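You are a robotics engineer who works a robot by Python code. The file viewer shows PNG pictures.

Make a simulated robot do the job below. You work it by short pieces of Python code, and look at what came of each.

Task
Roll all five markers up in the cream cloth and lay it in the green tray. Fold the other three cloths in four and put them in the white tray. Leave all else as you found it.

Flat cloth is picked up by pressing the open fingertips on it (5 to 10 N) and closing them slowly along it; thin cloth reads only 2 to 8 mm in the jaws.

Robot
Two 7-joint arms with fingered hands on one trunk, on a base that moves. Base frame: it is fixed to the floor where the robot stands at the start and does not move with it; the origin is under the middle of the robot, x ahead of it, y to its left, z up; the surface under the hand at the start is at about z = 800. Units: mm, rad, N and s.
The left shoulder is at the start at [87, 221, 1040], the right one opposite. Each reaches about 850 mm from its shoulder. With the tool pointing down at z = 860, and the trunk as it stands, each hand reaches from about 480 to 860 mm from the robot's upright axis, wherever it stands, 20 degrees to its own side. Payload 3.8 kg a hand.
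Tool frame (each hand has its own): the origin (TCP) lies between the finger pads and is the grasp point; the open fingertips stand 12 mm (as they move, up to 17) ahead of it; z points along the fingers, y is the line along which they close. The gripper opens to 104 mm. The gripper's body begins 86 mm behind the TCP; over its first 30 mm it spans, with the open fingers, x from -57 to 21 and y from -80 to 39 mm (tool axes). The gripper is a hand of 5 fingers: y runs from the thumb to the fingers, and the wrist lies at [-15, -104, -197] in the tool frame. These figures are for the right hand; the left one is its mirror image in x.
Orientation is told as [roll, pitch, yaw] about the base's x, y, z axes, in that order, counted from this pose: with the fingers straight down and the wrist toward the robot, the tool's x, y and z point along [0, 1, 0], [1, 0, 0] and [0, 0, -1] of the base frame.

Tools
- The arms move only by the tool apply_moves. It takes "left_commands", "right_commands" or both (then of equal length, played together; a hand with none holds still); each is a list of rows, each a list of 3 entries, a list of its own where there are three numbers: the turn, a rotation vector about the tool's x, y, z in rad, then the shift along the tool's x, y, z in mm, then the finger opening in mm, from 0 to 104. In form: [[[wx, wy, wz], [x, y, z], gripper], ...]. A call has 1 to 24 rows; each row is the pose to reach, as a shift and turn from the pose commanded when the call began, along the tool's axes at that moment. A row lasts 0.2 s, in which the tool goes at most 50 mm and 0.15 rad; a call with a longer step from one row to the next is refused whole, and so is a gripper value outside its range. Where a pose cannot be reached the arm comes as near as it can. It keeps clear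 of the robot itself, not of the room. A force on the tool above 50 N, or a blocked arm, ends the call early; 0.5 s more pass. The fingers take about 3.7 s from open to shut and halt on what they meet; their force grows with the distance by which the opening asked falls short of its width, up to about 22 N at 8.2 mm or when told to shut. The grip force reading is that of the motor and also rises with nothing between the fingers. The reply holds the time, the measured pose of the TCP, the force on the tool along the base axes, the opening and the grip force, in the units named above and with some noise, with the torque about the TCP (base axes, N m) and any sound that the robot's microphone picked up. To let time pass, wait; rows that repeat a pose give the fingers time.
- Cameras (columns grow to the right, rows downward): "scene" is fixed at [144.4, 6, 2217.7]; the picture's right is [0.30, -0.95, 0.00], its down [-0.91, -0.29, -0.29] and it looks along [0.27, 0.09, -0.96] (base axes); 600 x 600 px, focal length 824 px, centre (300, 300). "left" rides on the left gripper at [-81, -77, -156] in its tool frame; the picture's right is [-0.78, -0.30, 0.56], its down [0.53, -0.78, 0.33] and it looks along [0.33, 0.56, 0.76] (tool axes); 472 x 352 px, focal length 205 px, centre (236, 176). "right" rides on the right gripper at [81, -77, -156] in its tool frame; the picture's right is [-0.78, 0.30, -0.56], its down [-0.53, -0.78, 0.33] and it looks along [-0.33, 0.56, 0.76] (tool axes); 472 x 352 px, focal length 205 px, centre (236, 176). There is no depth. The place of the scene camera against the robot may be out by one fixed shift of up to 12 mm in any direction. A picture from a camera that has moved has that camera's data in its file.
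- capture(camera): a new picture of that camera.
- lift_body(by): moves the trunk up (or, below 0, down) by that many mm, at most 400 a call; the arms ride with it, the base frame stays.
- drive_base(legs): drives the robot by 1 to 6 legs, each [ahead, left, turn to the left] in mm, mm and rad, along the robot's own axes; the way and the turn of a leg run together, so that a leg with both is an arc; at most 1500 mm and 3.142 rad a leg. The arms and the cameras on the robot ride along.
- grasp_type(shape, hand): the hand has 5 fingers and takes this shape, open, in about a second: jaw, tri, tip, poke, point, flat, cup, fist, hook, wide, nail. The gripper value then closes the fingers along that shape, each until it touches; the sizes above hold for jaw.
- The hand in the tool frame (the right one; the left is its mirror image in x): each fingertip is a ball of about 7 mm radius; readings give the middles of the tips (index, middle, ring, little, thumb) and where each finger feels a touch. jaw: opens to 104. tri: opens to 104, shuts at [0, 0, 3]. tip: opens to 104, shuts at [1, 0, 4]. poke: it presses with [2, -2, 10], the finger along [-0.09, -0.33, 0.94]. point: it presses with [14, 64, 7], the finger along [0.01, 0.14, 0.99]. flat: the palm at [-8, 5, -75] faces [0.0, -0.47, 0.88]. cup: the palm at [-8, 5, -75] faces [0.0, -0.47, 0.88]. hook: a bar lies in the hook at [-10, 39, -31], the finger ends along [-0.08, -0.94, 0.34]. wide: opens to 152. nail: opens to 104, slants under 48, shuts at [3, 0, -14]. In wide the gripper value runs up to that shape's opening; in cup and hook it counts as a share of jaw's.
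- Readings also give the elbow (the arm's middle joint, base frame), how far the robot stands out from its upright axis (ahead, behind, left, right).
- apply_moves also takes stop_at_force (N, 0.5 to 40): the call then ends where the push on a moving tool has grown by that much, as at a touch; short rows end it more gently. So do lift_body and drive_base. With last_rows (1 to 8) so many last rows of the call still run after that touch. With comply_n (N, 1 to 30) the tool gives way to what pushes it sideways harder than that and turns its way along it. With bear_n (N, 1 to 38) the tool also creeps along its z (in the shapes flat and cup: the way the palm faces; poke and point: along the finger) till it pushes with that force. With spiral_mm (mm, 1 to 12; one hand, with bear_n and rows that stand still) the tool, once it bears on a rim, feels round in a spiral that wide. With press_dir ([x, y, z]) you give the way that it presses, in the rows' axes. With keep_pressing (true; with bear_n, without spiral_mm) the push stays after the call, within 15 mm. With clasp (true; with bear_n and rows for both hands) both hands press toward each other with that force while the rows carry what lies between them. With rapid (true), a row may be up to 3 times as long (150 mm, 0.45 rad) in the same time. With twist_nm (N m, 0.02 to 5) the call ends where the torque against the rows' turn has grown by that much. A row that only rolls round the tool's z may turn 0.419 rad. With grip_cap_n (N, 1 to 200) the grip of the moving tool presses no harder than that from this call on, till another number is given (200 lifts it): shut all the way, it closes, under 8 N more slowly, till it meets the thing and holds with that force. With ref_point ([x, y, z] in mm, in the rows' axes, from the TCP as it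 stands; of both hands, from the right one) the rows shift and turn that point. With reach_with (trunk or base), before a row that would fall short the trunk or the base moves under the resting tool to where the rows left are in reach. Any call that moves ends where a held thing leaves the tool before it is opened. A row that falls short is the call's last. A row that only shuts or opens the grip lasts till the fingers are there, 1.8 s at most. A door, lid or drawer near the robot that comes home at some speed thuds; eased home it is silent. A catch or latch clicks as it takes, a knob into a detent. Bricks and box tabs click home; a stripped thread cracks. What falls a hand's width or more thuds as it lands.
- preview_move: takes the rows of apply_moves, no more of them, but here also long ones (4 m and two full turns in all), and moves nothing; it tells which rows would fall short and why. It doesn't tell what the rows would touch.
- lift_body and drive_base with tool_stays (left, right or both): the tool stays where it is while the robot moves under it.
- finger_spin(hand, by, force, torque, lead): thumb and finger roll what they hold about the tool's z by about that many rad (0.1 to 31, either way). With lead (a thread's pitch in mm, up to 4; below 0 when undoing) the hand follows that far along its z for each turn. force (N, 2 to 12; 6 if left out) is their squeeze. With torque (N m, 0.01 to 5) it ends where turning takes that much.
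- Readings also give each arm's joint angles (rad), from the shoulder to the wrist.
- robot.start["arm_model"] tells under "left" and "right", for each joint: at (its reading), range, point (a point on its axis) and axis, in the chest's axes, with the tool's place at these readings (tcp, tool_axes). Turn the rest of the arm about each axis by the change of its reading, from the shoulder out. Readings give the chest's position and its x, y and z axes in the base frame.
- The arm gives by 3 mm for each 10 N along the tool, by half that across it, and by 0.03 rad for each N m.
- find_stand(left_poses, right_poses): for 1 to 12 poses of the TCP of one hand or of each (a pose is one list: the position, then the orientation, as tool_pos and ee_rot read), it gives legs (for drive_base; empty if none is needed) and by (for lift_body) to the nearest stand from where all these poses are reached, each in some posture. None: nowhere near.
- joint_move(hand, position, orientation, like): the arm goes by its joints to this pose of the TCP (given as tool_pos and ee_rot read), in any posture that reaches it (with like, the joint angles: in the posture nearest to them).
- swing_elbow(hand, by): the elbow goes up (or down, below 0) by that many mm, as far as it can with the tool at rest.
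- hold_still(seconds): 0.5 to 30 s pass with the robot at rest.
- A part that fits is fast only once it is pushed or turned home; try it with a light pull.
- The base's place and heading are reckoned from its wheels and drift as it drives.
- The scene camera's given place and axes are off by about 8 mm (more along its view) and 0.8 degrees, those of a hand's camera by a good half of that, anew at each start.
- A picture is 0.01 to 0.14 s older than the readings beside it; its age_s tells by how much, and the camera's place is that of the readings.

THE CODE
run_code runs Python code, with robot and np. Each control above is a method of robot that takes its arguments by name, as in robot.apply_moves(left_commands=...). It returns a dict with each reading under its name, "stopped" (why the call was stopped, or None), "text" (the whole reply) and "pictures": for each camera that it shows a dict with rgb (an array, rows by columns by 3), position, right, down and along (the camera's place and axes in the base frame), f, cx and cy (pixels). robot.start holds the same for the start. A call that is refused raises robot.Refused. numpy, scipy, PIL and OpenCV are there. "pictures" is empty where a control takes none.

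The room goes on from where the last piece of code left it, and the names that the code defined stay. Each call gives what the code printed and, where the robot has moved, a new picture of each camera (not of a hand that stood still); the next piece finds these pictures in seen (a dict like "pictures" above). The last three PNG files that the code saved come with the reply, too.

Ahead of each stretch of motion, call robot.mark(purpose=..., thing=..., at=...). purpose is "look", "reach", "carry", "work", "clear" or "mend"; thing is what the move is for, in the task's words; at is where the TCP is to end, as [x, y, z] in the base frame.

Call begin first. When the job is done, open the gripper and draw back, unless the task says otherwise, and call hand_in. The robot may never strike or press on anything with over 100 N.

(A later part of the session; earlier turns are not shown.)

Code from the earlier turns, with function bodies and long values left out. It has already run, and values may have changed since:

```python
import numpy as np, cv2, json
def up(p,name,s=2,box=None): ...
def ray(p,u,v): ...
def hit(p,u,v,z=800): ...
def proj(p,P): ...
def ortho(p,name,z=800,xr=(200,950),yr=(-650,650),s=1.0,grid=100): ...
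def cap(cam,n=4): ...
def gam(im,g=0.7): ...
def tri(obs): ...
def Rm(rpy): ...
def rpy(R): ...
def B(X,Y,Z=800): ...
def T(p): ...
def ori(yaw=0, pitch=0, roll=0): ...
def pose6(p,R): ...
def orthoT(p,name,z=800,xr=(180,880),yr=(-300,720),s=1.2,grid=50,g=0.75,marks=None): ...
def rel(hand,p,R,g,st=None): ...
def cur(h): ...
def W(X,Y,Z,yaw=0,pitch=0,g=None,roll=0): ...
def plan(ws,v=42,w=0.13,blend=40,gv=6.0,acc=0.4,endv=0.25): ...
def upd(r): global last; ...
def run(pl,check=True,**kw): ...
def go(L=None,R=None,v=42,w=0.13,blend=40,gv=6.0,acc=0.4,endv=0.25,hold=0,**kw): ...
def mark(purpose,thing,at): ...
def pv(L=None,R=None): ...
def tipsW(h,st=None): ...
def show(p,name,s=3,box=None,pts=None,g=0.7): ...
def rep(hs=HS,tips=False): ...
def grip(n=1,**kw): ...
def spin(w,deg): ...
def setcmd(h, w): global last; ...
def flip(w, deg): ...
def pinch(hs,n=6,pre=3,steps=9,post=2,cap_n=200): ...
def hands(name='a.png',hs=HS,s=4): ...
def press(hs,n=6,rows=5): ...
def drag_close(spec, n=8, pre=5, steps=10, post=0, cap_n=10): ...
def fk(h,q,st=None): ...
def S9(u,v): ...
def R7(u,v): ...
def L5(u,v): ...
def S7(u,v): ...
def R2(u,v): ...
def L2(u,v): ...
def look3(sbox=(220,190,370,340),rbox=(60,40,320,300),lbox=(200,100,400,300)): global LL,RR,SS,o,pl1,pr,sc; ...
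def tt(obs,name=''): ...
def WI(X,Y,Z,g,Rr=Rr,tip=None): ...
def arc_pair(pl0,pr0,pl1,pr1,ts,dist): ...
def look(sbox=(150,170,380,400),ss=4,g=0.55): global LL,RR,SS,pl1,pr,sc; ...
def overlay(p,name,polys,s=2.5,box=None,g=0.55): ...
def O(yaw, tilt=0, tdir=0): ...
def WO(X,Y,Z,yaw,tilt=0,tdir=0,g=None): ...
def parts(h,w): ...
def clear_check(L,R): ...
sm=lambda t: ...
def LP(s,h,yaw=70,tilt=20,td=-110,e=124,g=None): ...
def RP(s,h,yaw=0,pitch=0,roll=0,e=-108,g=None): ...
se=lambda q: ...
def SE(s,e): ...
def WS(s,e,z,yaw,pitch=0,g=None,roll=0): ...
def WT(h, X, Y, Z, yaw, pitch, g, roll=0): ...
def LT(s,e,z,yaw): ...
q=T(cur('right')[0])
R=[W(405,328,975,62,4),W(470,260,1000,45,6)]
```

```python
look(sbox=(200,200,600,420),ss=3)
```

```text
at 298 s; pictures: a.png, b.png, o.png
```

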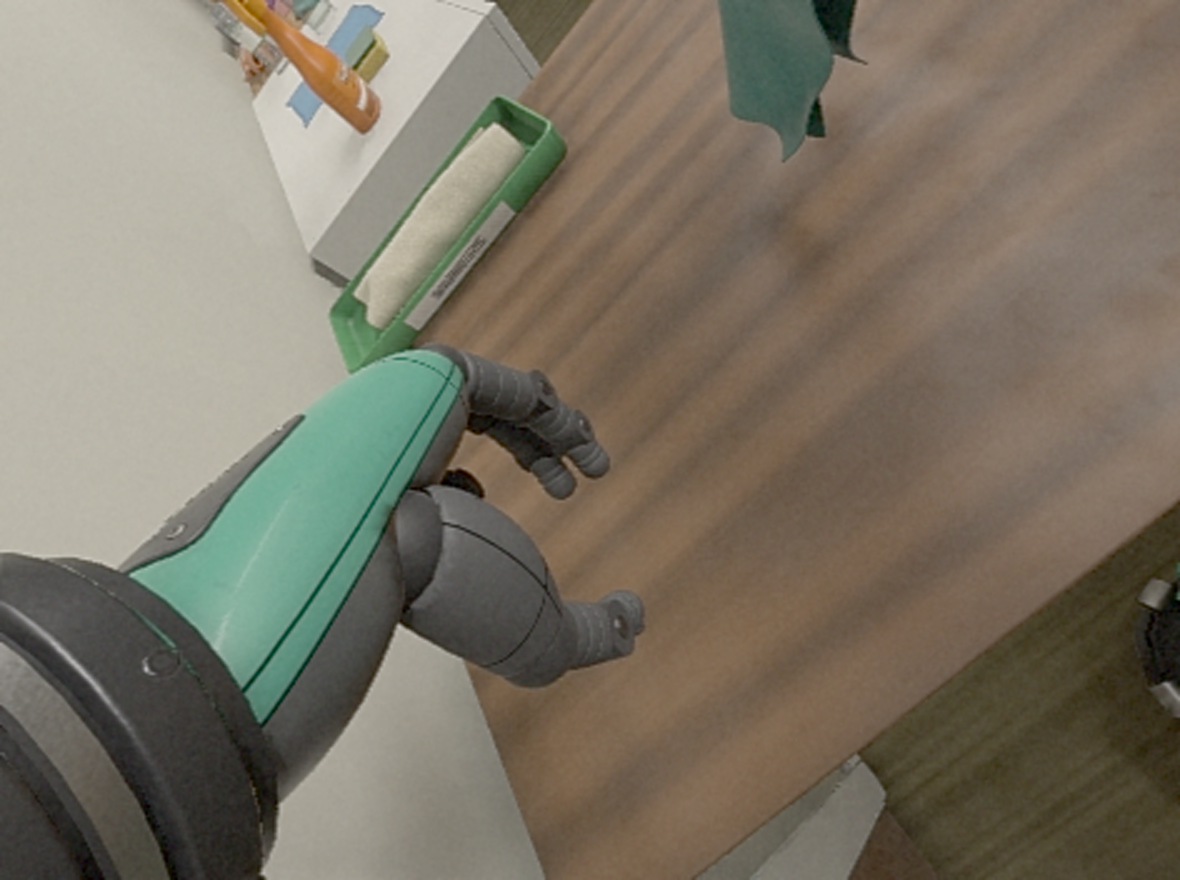

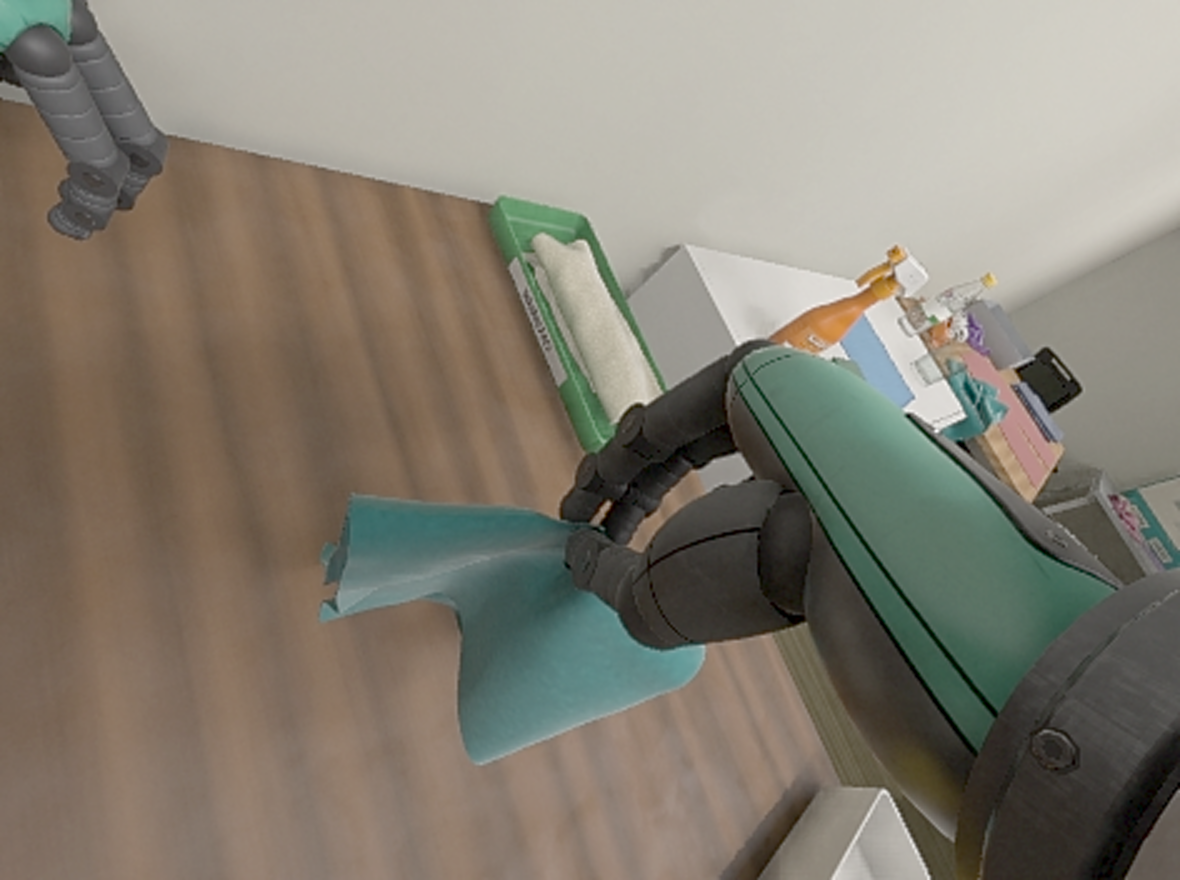

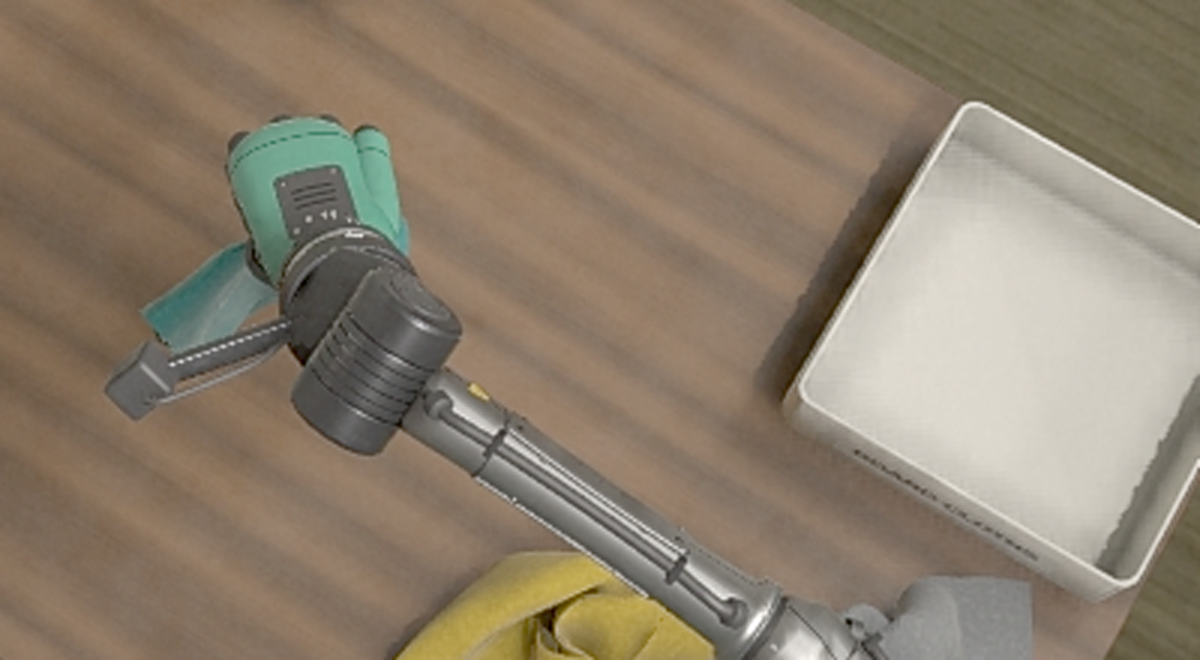

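```python
def on_sphere(pic,u,v,c,r):
    o,d=ray(pic,u,v); d=d/np.linalg.norm(d); b=d@(o-c); disc=b*b-((o-c)@(o-c)-r*r)
    return o+d*(-b+np.sqrt(max(disc,0)))
p0,R0_=cur('right')
for nm,(u,v),r in (('thumb fold corner',(478,763),155),('ridge far',(700,665),70),('ridge near',(352,494),88),('near corner',(322,620),165),('notch',(455,600),140)):
    X=on_sphere(*RR(u,v),p0,r); print(nm,T(X),'tool',np.round(R0_.T@(X-p0)))
tt([RR(885,790),SS(972,102)],'rim far-left corner')
for z in (850,860,870):
    print(z,[T(hit(*SS(u,v),z))[:2] for u,v in ((972,100),(798,395),(1130,590))])
print('floor',[T(hit(*SS(u,v),803))[:2] for u,v in ((950,135),(1098,570),(783,410),(1095,603))])
```

```text
thumb fold corner [459.2 183.5 866.2] tool [-47. -77. 126.]
ridge far [503.9 199.6 993.3] tool [-67. -21.   4.]
ridge near [408.1 307.2 958.9] tool [ 77. -15.  40.]
near corner [413.2 278.2 846.3] tool [ 52. -44. 150.]
notch [477.1 262.9 860.2] tool [ -4.  -9. 140.]
rim far-left corner [792.1 -15.6 860.3] [array([ 0.2, -2. ]), array([0.6, 2.1])]
850 [array([801.1, -12.7]), array([588.3, -12. ]), array([ 587.8, -223.1])]
860 [array([796.3, -12.3]), array([585. , -11.6]), array([ 584.5, -221.1])]
870 [array([791.4, -11.9]), array([581.7, -11.2]), array([ 581.2, -219.2])]
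floor [array([796.5, -13.8]), array([ 603.9, -211.2]), array([591. , -10.8]), array([ 585.8, -218.5])]
at 298 s; pictures: none, as the robot has not moved
```

```python
import re
def pvs(L=None,R=None):
    cmd={}
    if L: cmd['left_commands']=[rel('left',p,Rr,g if g is not None else 30) for p,Rr,g in L]
    if R: cmd['right_commands']=[rel('right',p,Rr,g if g is not None else 30) for p,Rr,g in R]
    t=robot.preview_move(**cmd)['text']; return ' | '.join(l.replace('; with reach_with the robot looks for a place from which the rows are in reach','') for l in t.split('\n') if 'fingertips at' not in l)
for yaw,roll,pit in ((90,0,0),(80,0,0),(80,-15,0),(80,-25,0),(80,-25,10)):
    print('a',yaw,roll,pit,pvs(R=[W(650,100,960,yaw,pit,None,roll),W(690,-50,930,yaw,pit,None,roll),W(690,-140,880,yaw,pit,None,roll),W(690,-190,825,yaw,pit,None,roll)]))
for yaw,pit in ((0,15),(0,30),(10,30),(0,40)):
    print('b',yaw,pit,pvs(R=[W(520,-110,980,yaw,10),W(620,-116,930,yaw,pit),W(710,-116,880,yaw,pit),W(755,-116,828,yaw,pit)]))
for yaw,pit in ((0,25),(0,40)):
    print('c',yaw,pit,pvs(R=[W(800,-50,990,yaw,pit),W(850,-116,990,yaw,pit),W(780,-116,940,yaw,pit),W(620,-116,828,yaw,5)]))
```

```text
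a 90 0 0 right hand would fall short: row 1, 2, 3, 4 (row 1: the arm is stretched; short by 7.0 mm and 0.017 rad; the last pose is in reach with the trunk moved by -200.0 mm)
a 80 0 0 right hand would fall short: row 3, 4 (row 3: the arm is stretched; short by 74.0 mm and 0.0 rad; the last pose is in reach with the trunk moved by -150.0 mm)
a 80 -15 0 every row is in reach
a 80 -25 0 every row is in reach
a 80 -25 10 every row is in reach
b 0 15 every row is in reach
b 0 30 every row is in reach
b 10 30 every row is in reach
b 0 40 every row is in reach
c 0 25 every row is in reach
c 0 40 every row is in reach
at 298 s; pictures: scene
```

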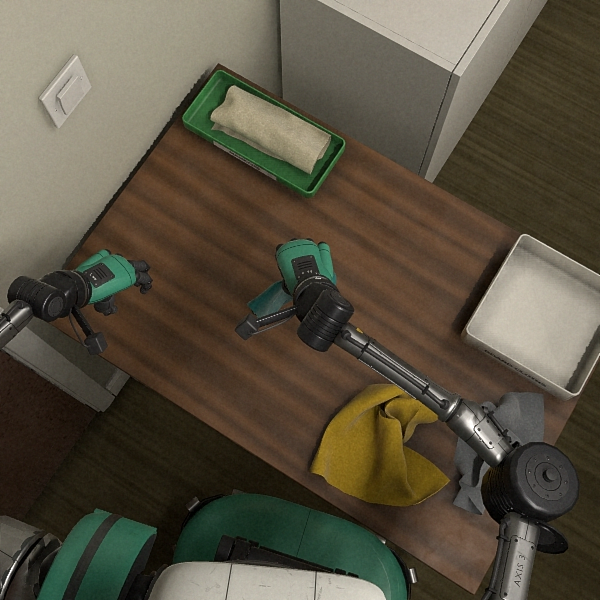

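```python
R=[W(630,190,980,72,5,None,-6),W(697,95,952,83,4,None,-12),W(699,0,942,85,4,None,-16),W(699,-85,920,85,4,None,-18),W(699,-152,882,85,3,None,-18),W(699,-177,836,85,2,None,-18)]
print(pvs(R=R))
mark('carry','teal cloth',R[-1][0])
go(R=R,v=22,w=0.1,blend=35)
rep(('right',),True)
look(sbox=(400,200,600,420),ss=4)
```

```text
every row is in reach
right T [ 698.5 -176.2  835.8] roll,pitch,yaw [-18.1   2.3  84.9] w 6.6 gf 13.7 F [0.3 0.3 1. ] elb [ 329.8 -284.5 1129.9]
  tips [[8.0, 6.7, 3.1], [-9.5, 7.4, 1.8], [-25.5, -4.8, -65.0], [-37.3, -5.3, -69.6], [1.0, -4.5, 1.4]] []
at 306 s; pictures: scene, right, a.png, b.png, o.png
```

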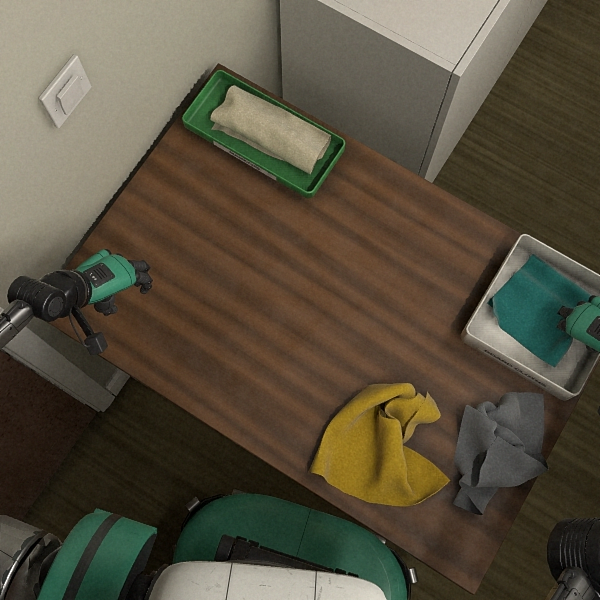

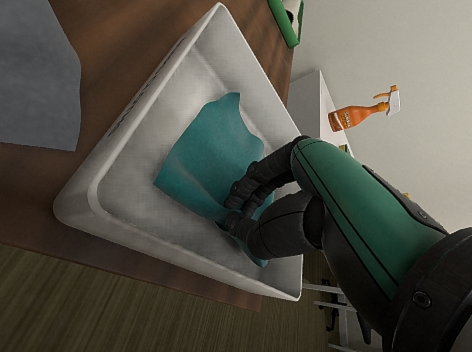

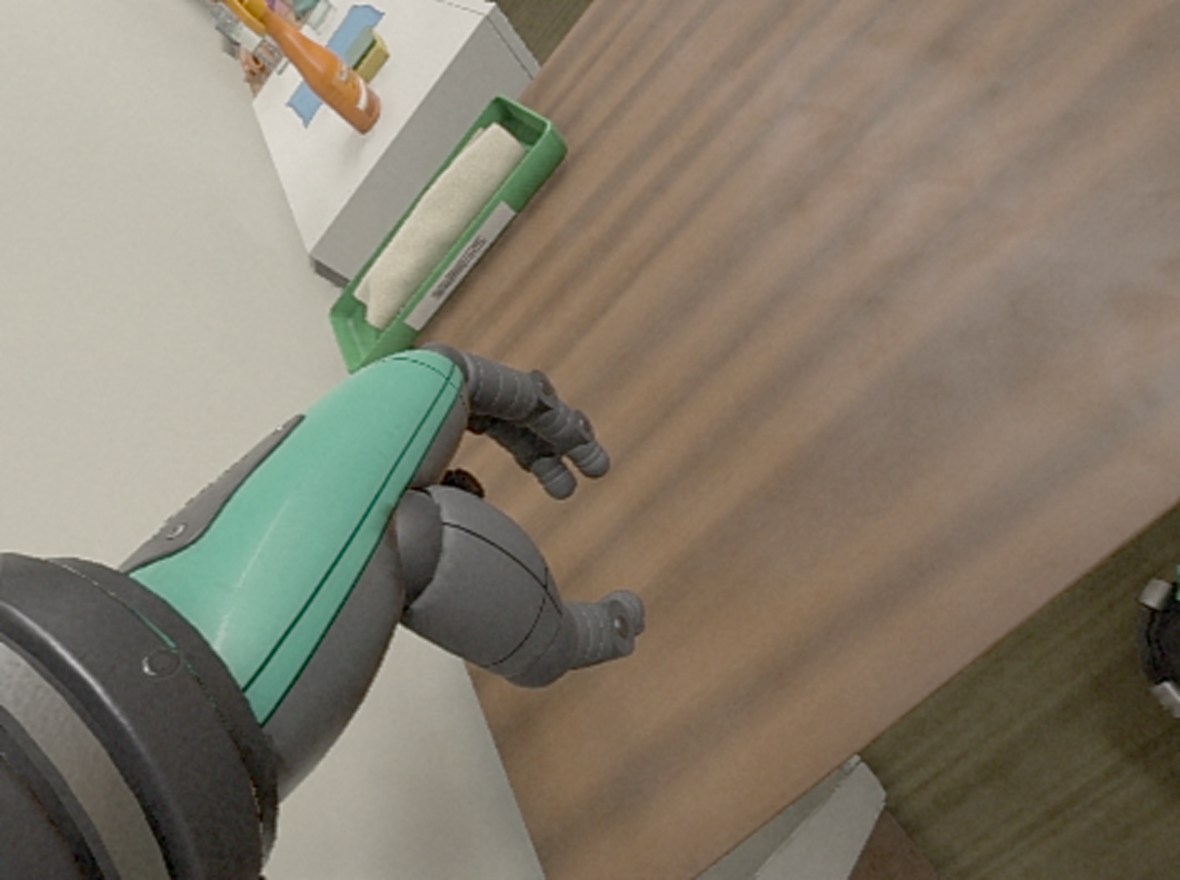

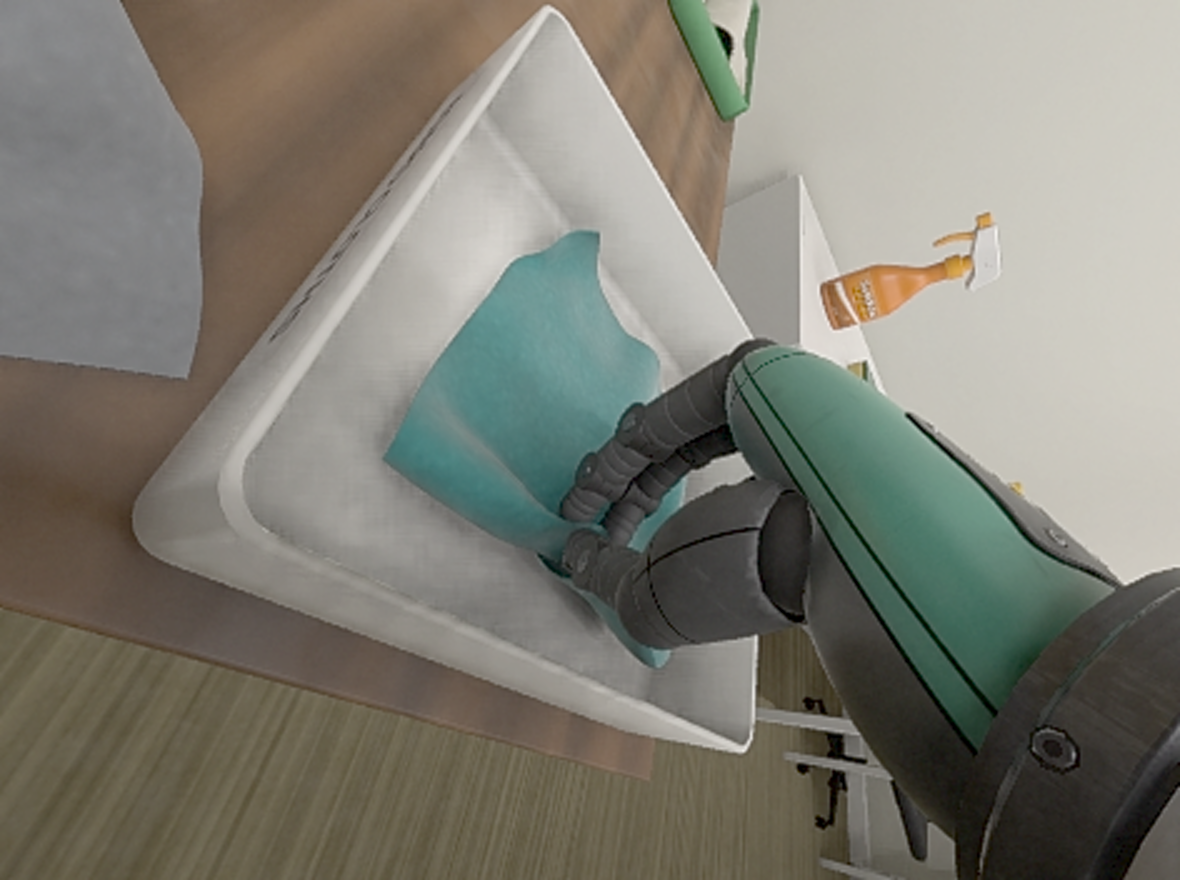

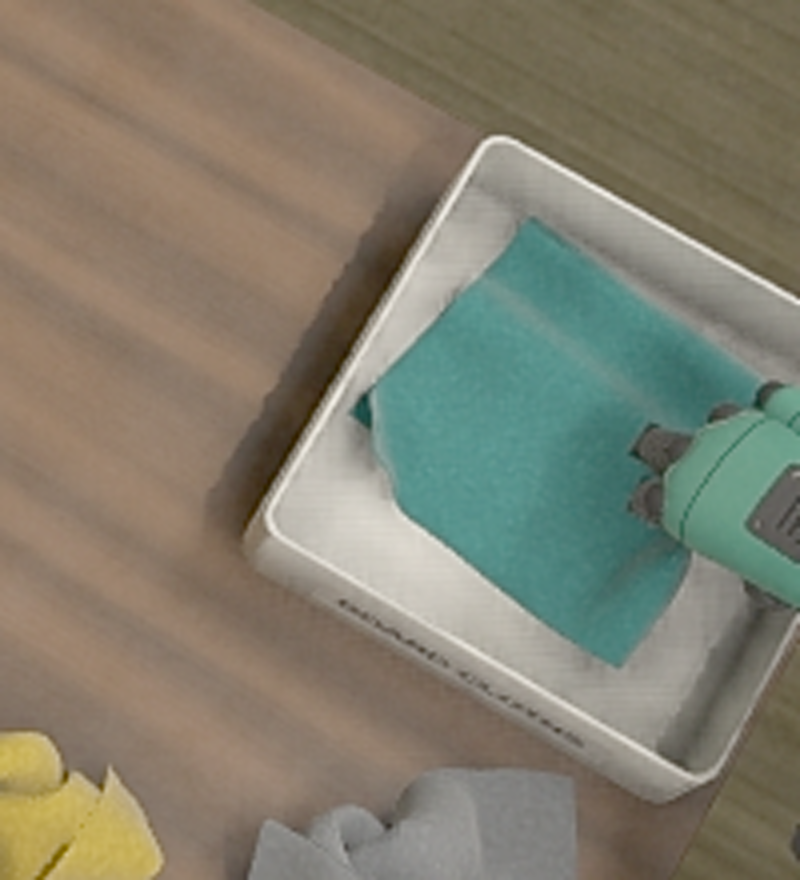

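```python
scY=cap('scene',8)
orthoT(scY,'o.png',803,(200,620),(-280,160),2.6,g=0.6)
show(scY,'a.png',6,(295,370,465,520),None,g=0.6)
show(scY,'b.png',8,(440,380,565,525),None,g=0.6)
```

```text
at 306 s; pictures: o.png, a.png, b.png
```

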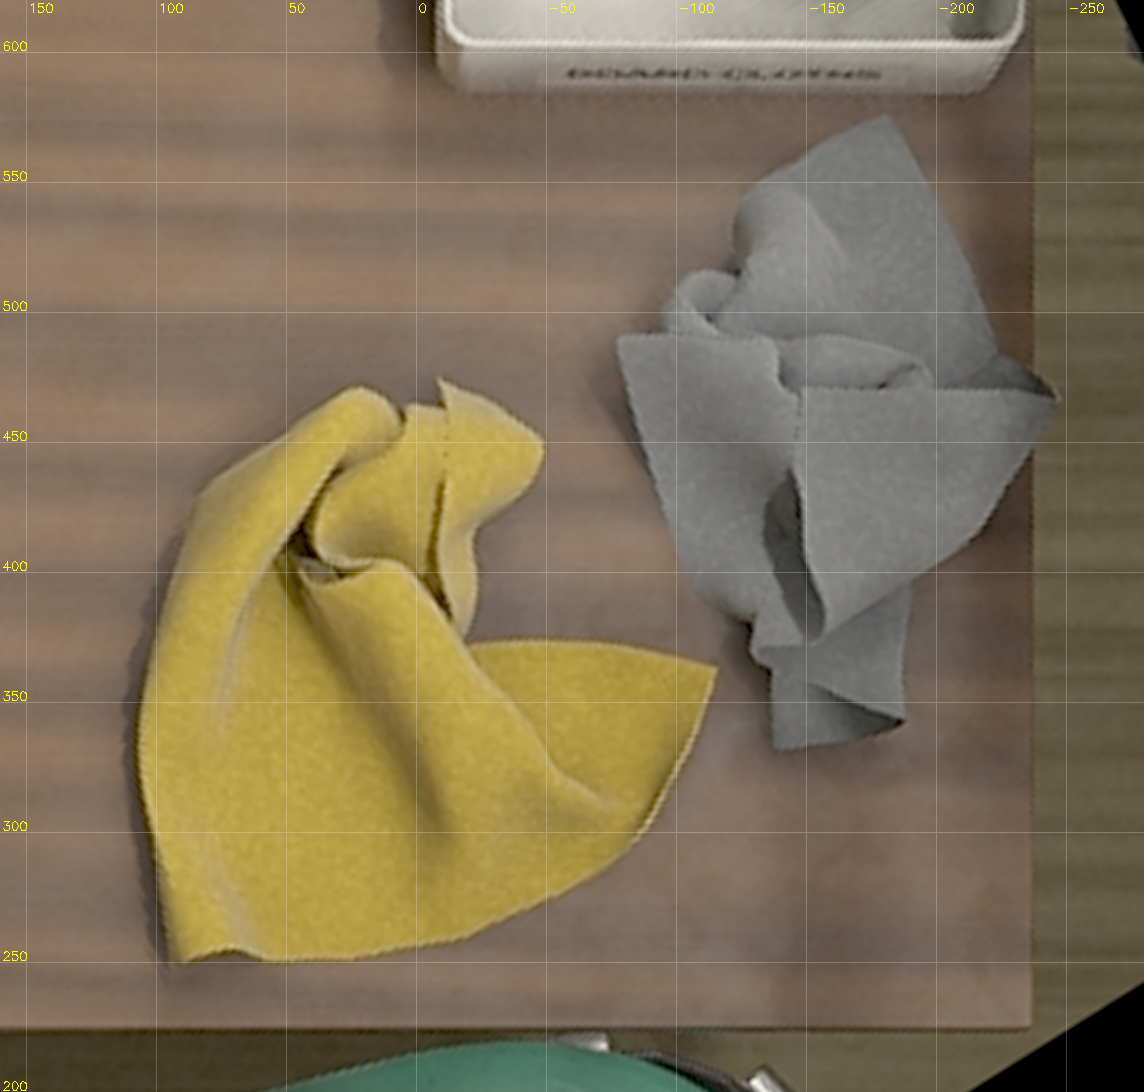

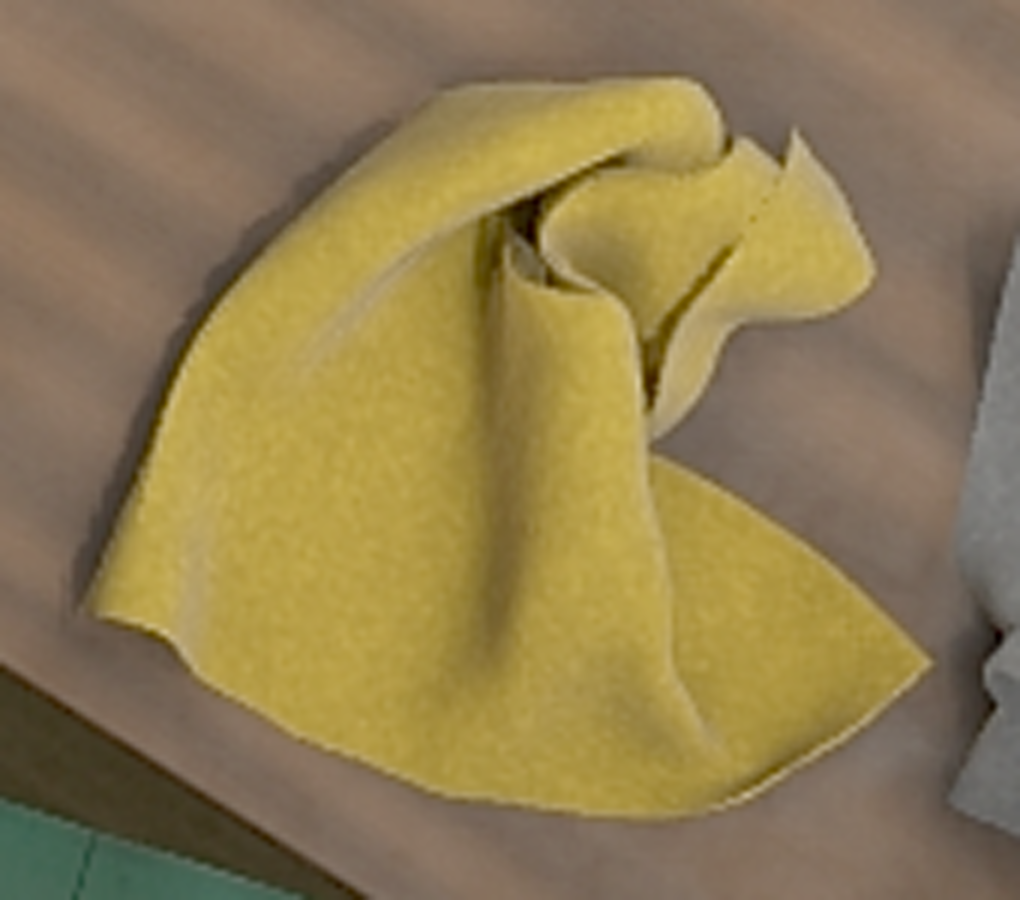

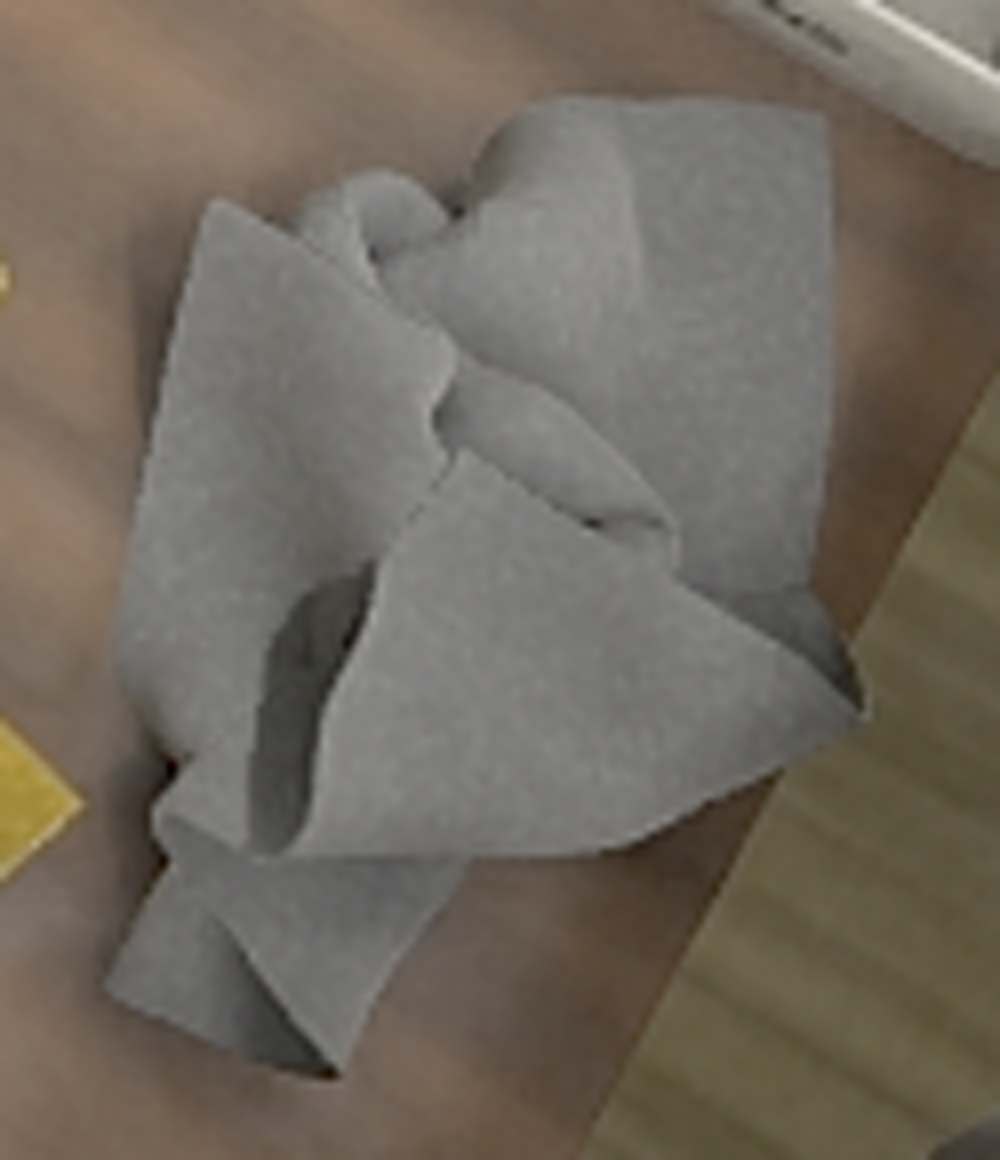

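```python
mark('clear','teal cloth',B(699,-170,900))
R=[W(699,-174,829,85,2,18,-18),W(699,-170,850,85,2,24,-18),W(690,-160,915,85,2,34,-15)]
R2=[W(540,-110,930,82,3,42,-6),W(357,-72,885,78,4,44,0)]
L2=[W(320,330,915,-25,2,48),W(285,150,895,-35,4,48)]
print(pvs(R=R+R2)); print(pvs(L=L2)); clear_check(L2,R2)
```

```text
every row is in reach
every row is in reach
span 492 cam-cam 521 Lcam-Rhand 537 Rcam-Lhand 546 wrists 679
span 234 cam-cam 290 Lcam-Rhand 321 Rcam-Lhand 323 wrists 446
at 306 s; pictures: scene
```

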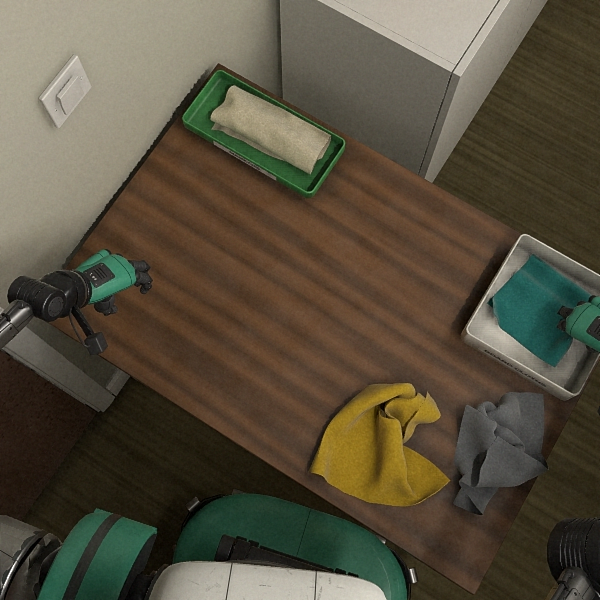

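```python
go(R=R,v=22,w=0.1,blend=10,gv=5.5)
rep(('right',),True)
look(sbox=(400,200,600,420),ss=4)
```

```text
right T [ 690.6 -160.4  915. ] roll,pitch,yaw [-15.4   1.9  84.7] w 31.2 gf 0.0 F [ 0.2 -0.   0.7] elb [ 322.8 -329.6 1155.1]
  tips [[9.4, 23.9, 3.8], [-8.8, 23.9, 3.3], [-25.8, -7.0, -56.5], [-37.4, -8.2, -61.3], [-0.6, -23.9, 2.6]] []
at 308 s; pictures: scene, right, a.png, b.png, o.png
```

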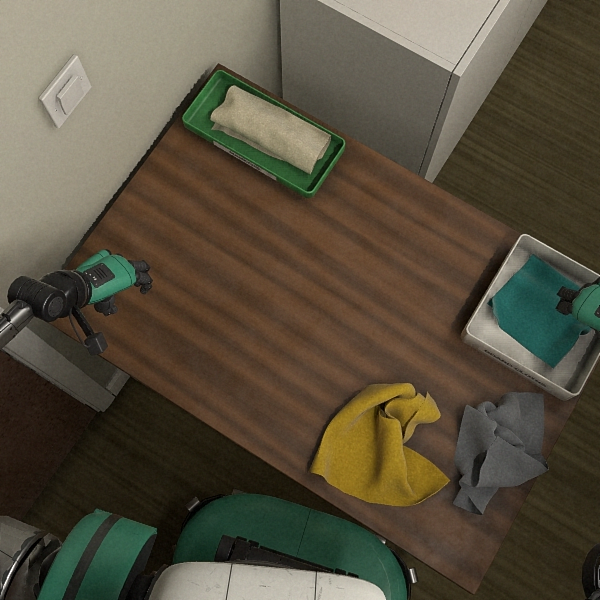

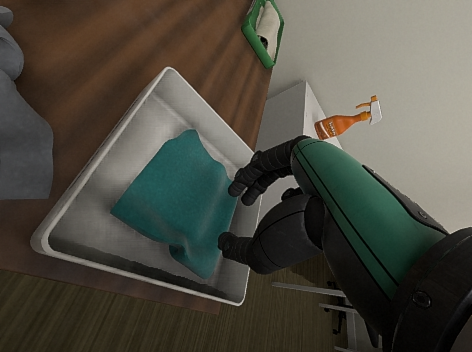

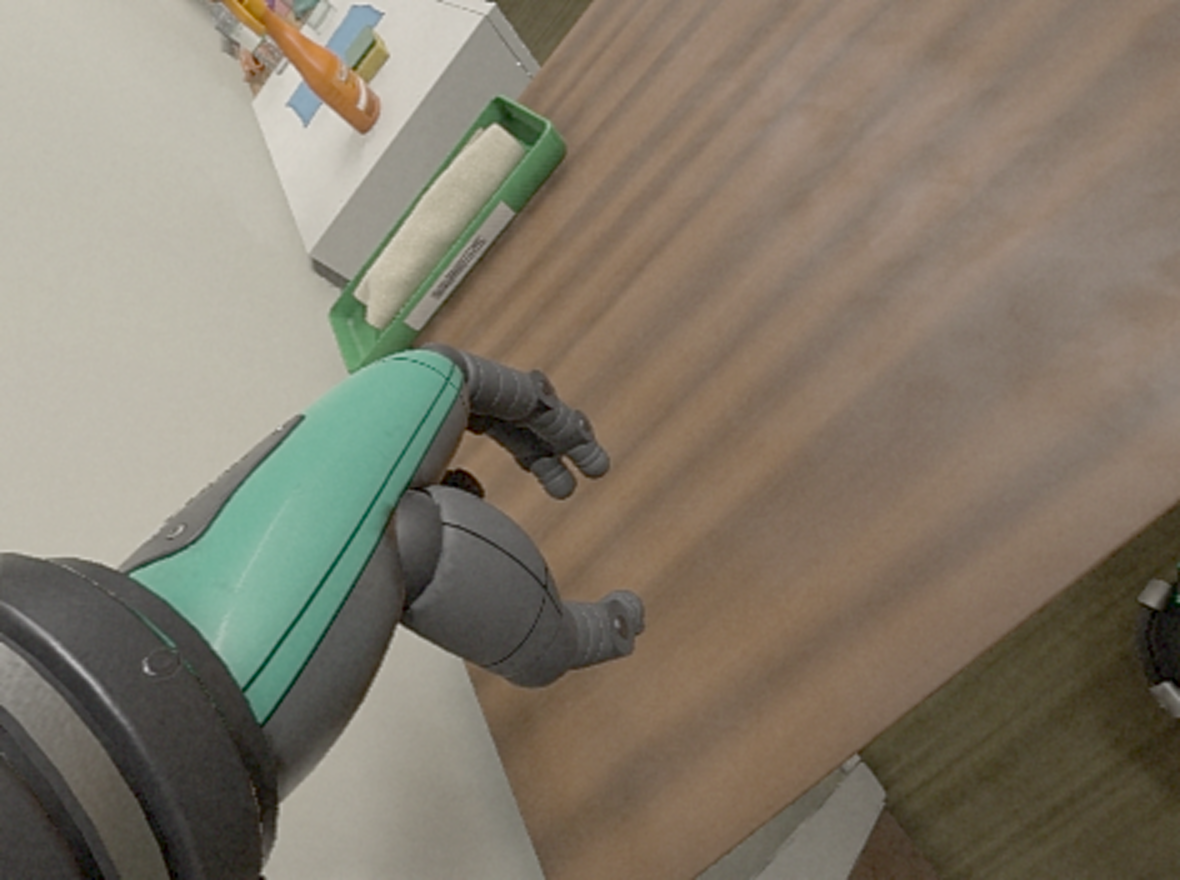

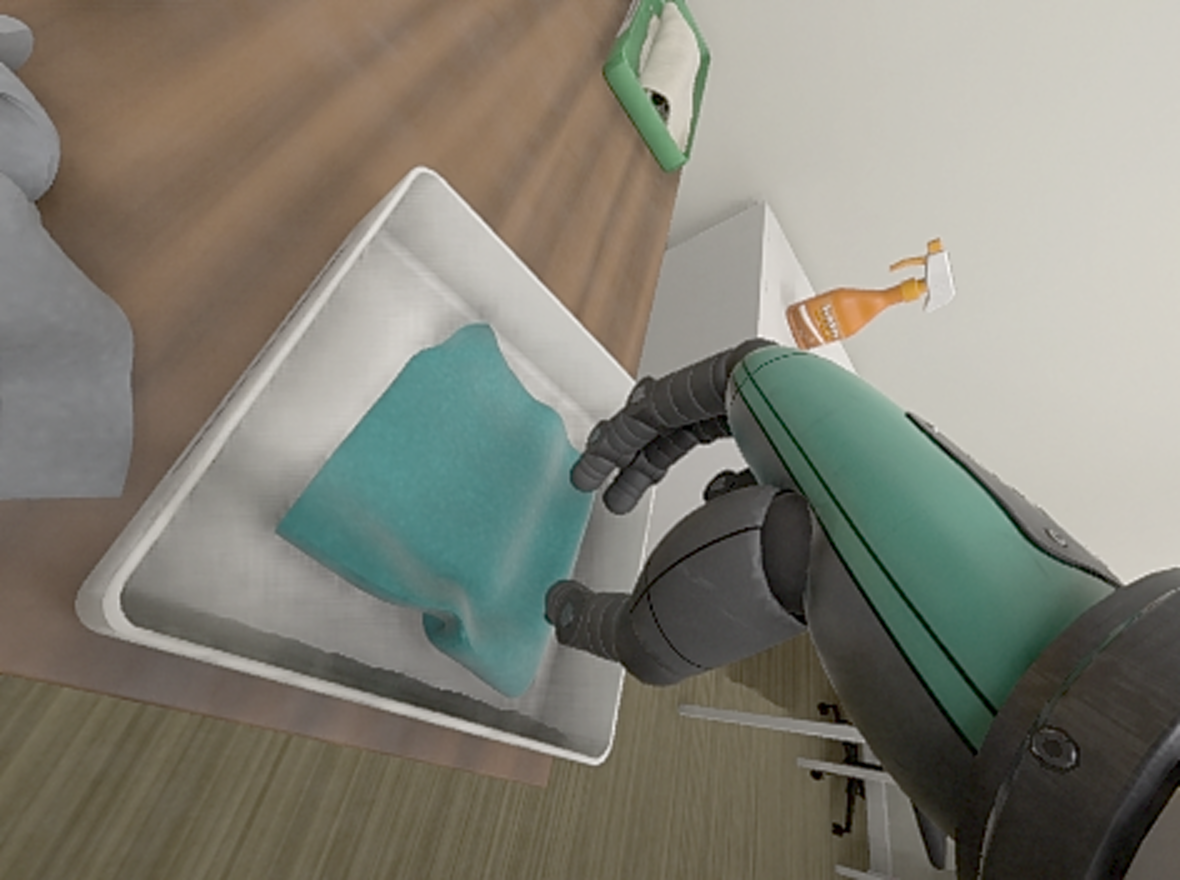

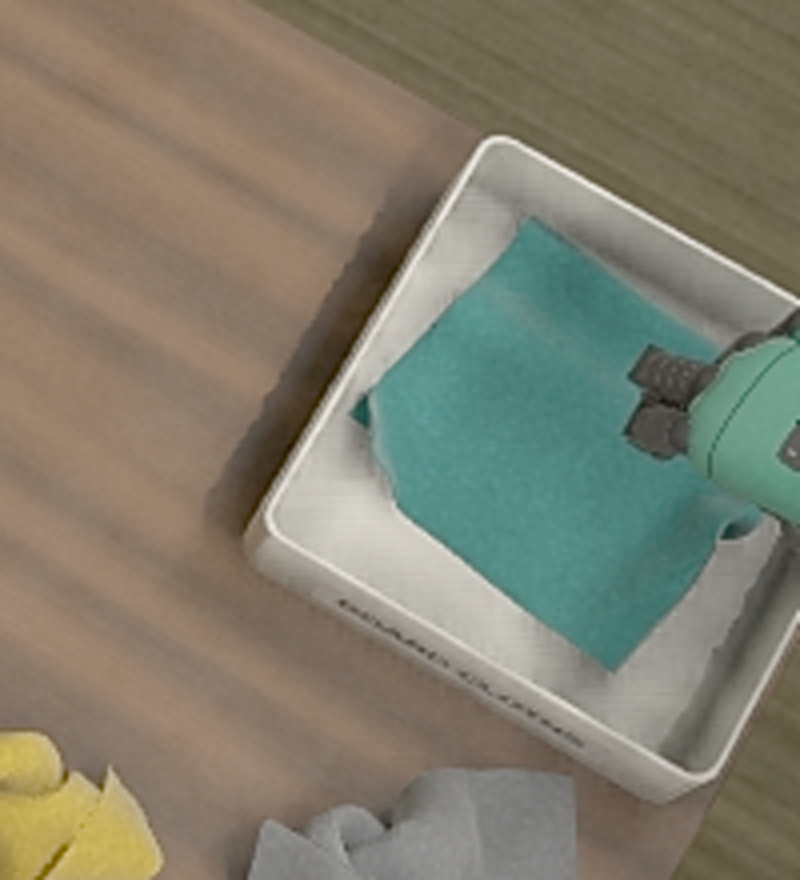

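```python
mark('reach','yellow cloth',R2[-1][0])
go(L=L2,R=R2,v=40,w=0.12,blend=50)
rep()
look(sbox=(280,350,480,550),ss=5)
```

```text
left T [284.2 149.4 897.1] roll,pitch,yaw [ -0.1   4.  -35. ] w 48.0 gf 0.0 F [-0.1  0.2  0. ] elb [   4.5  489.6 1151. ]
right T [355.7 -73.  886.7] roll,pitch,yaw [ 0.3  4.2 78.3] w 42.0 gf 0.1 F [-0.1 -0.2  0.6] elb [ 203.9 -464.8 1193. ]
at 311 s; pictures: scene, right, left, a.png, b.png, o.png
```

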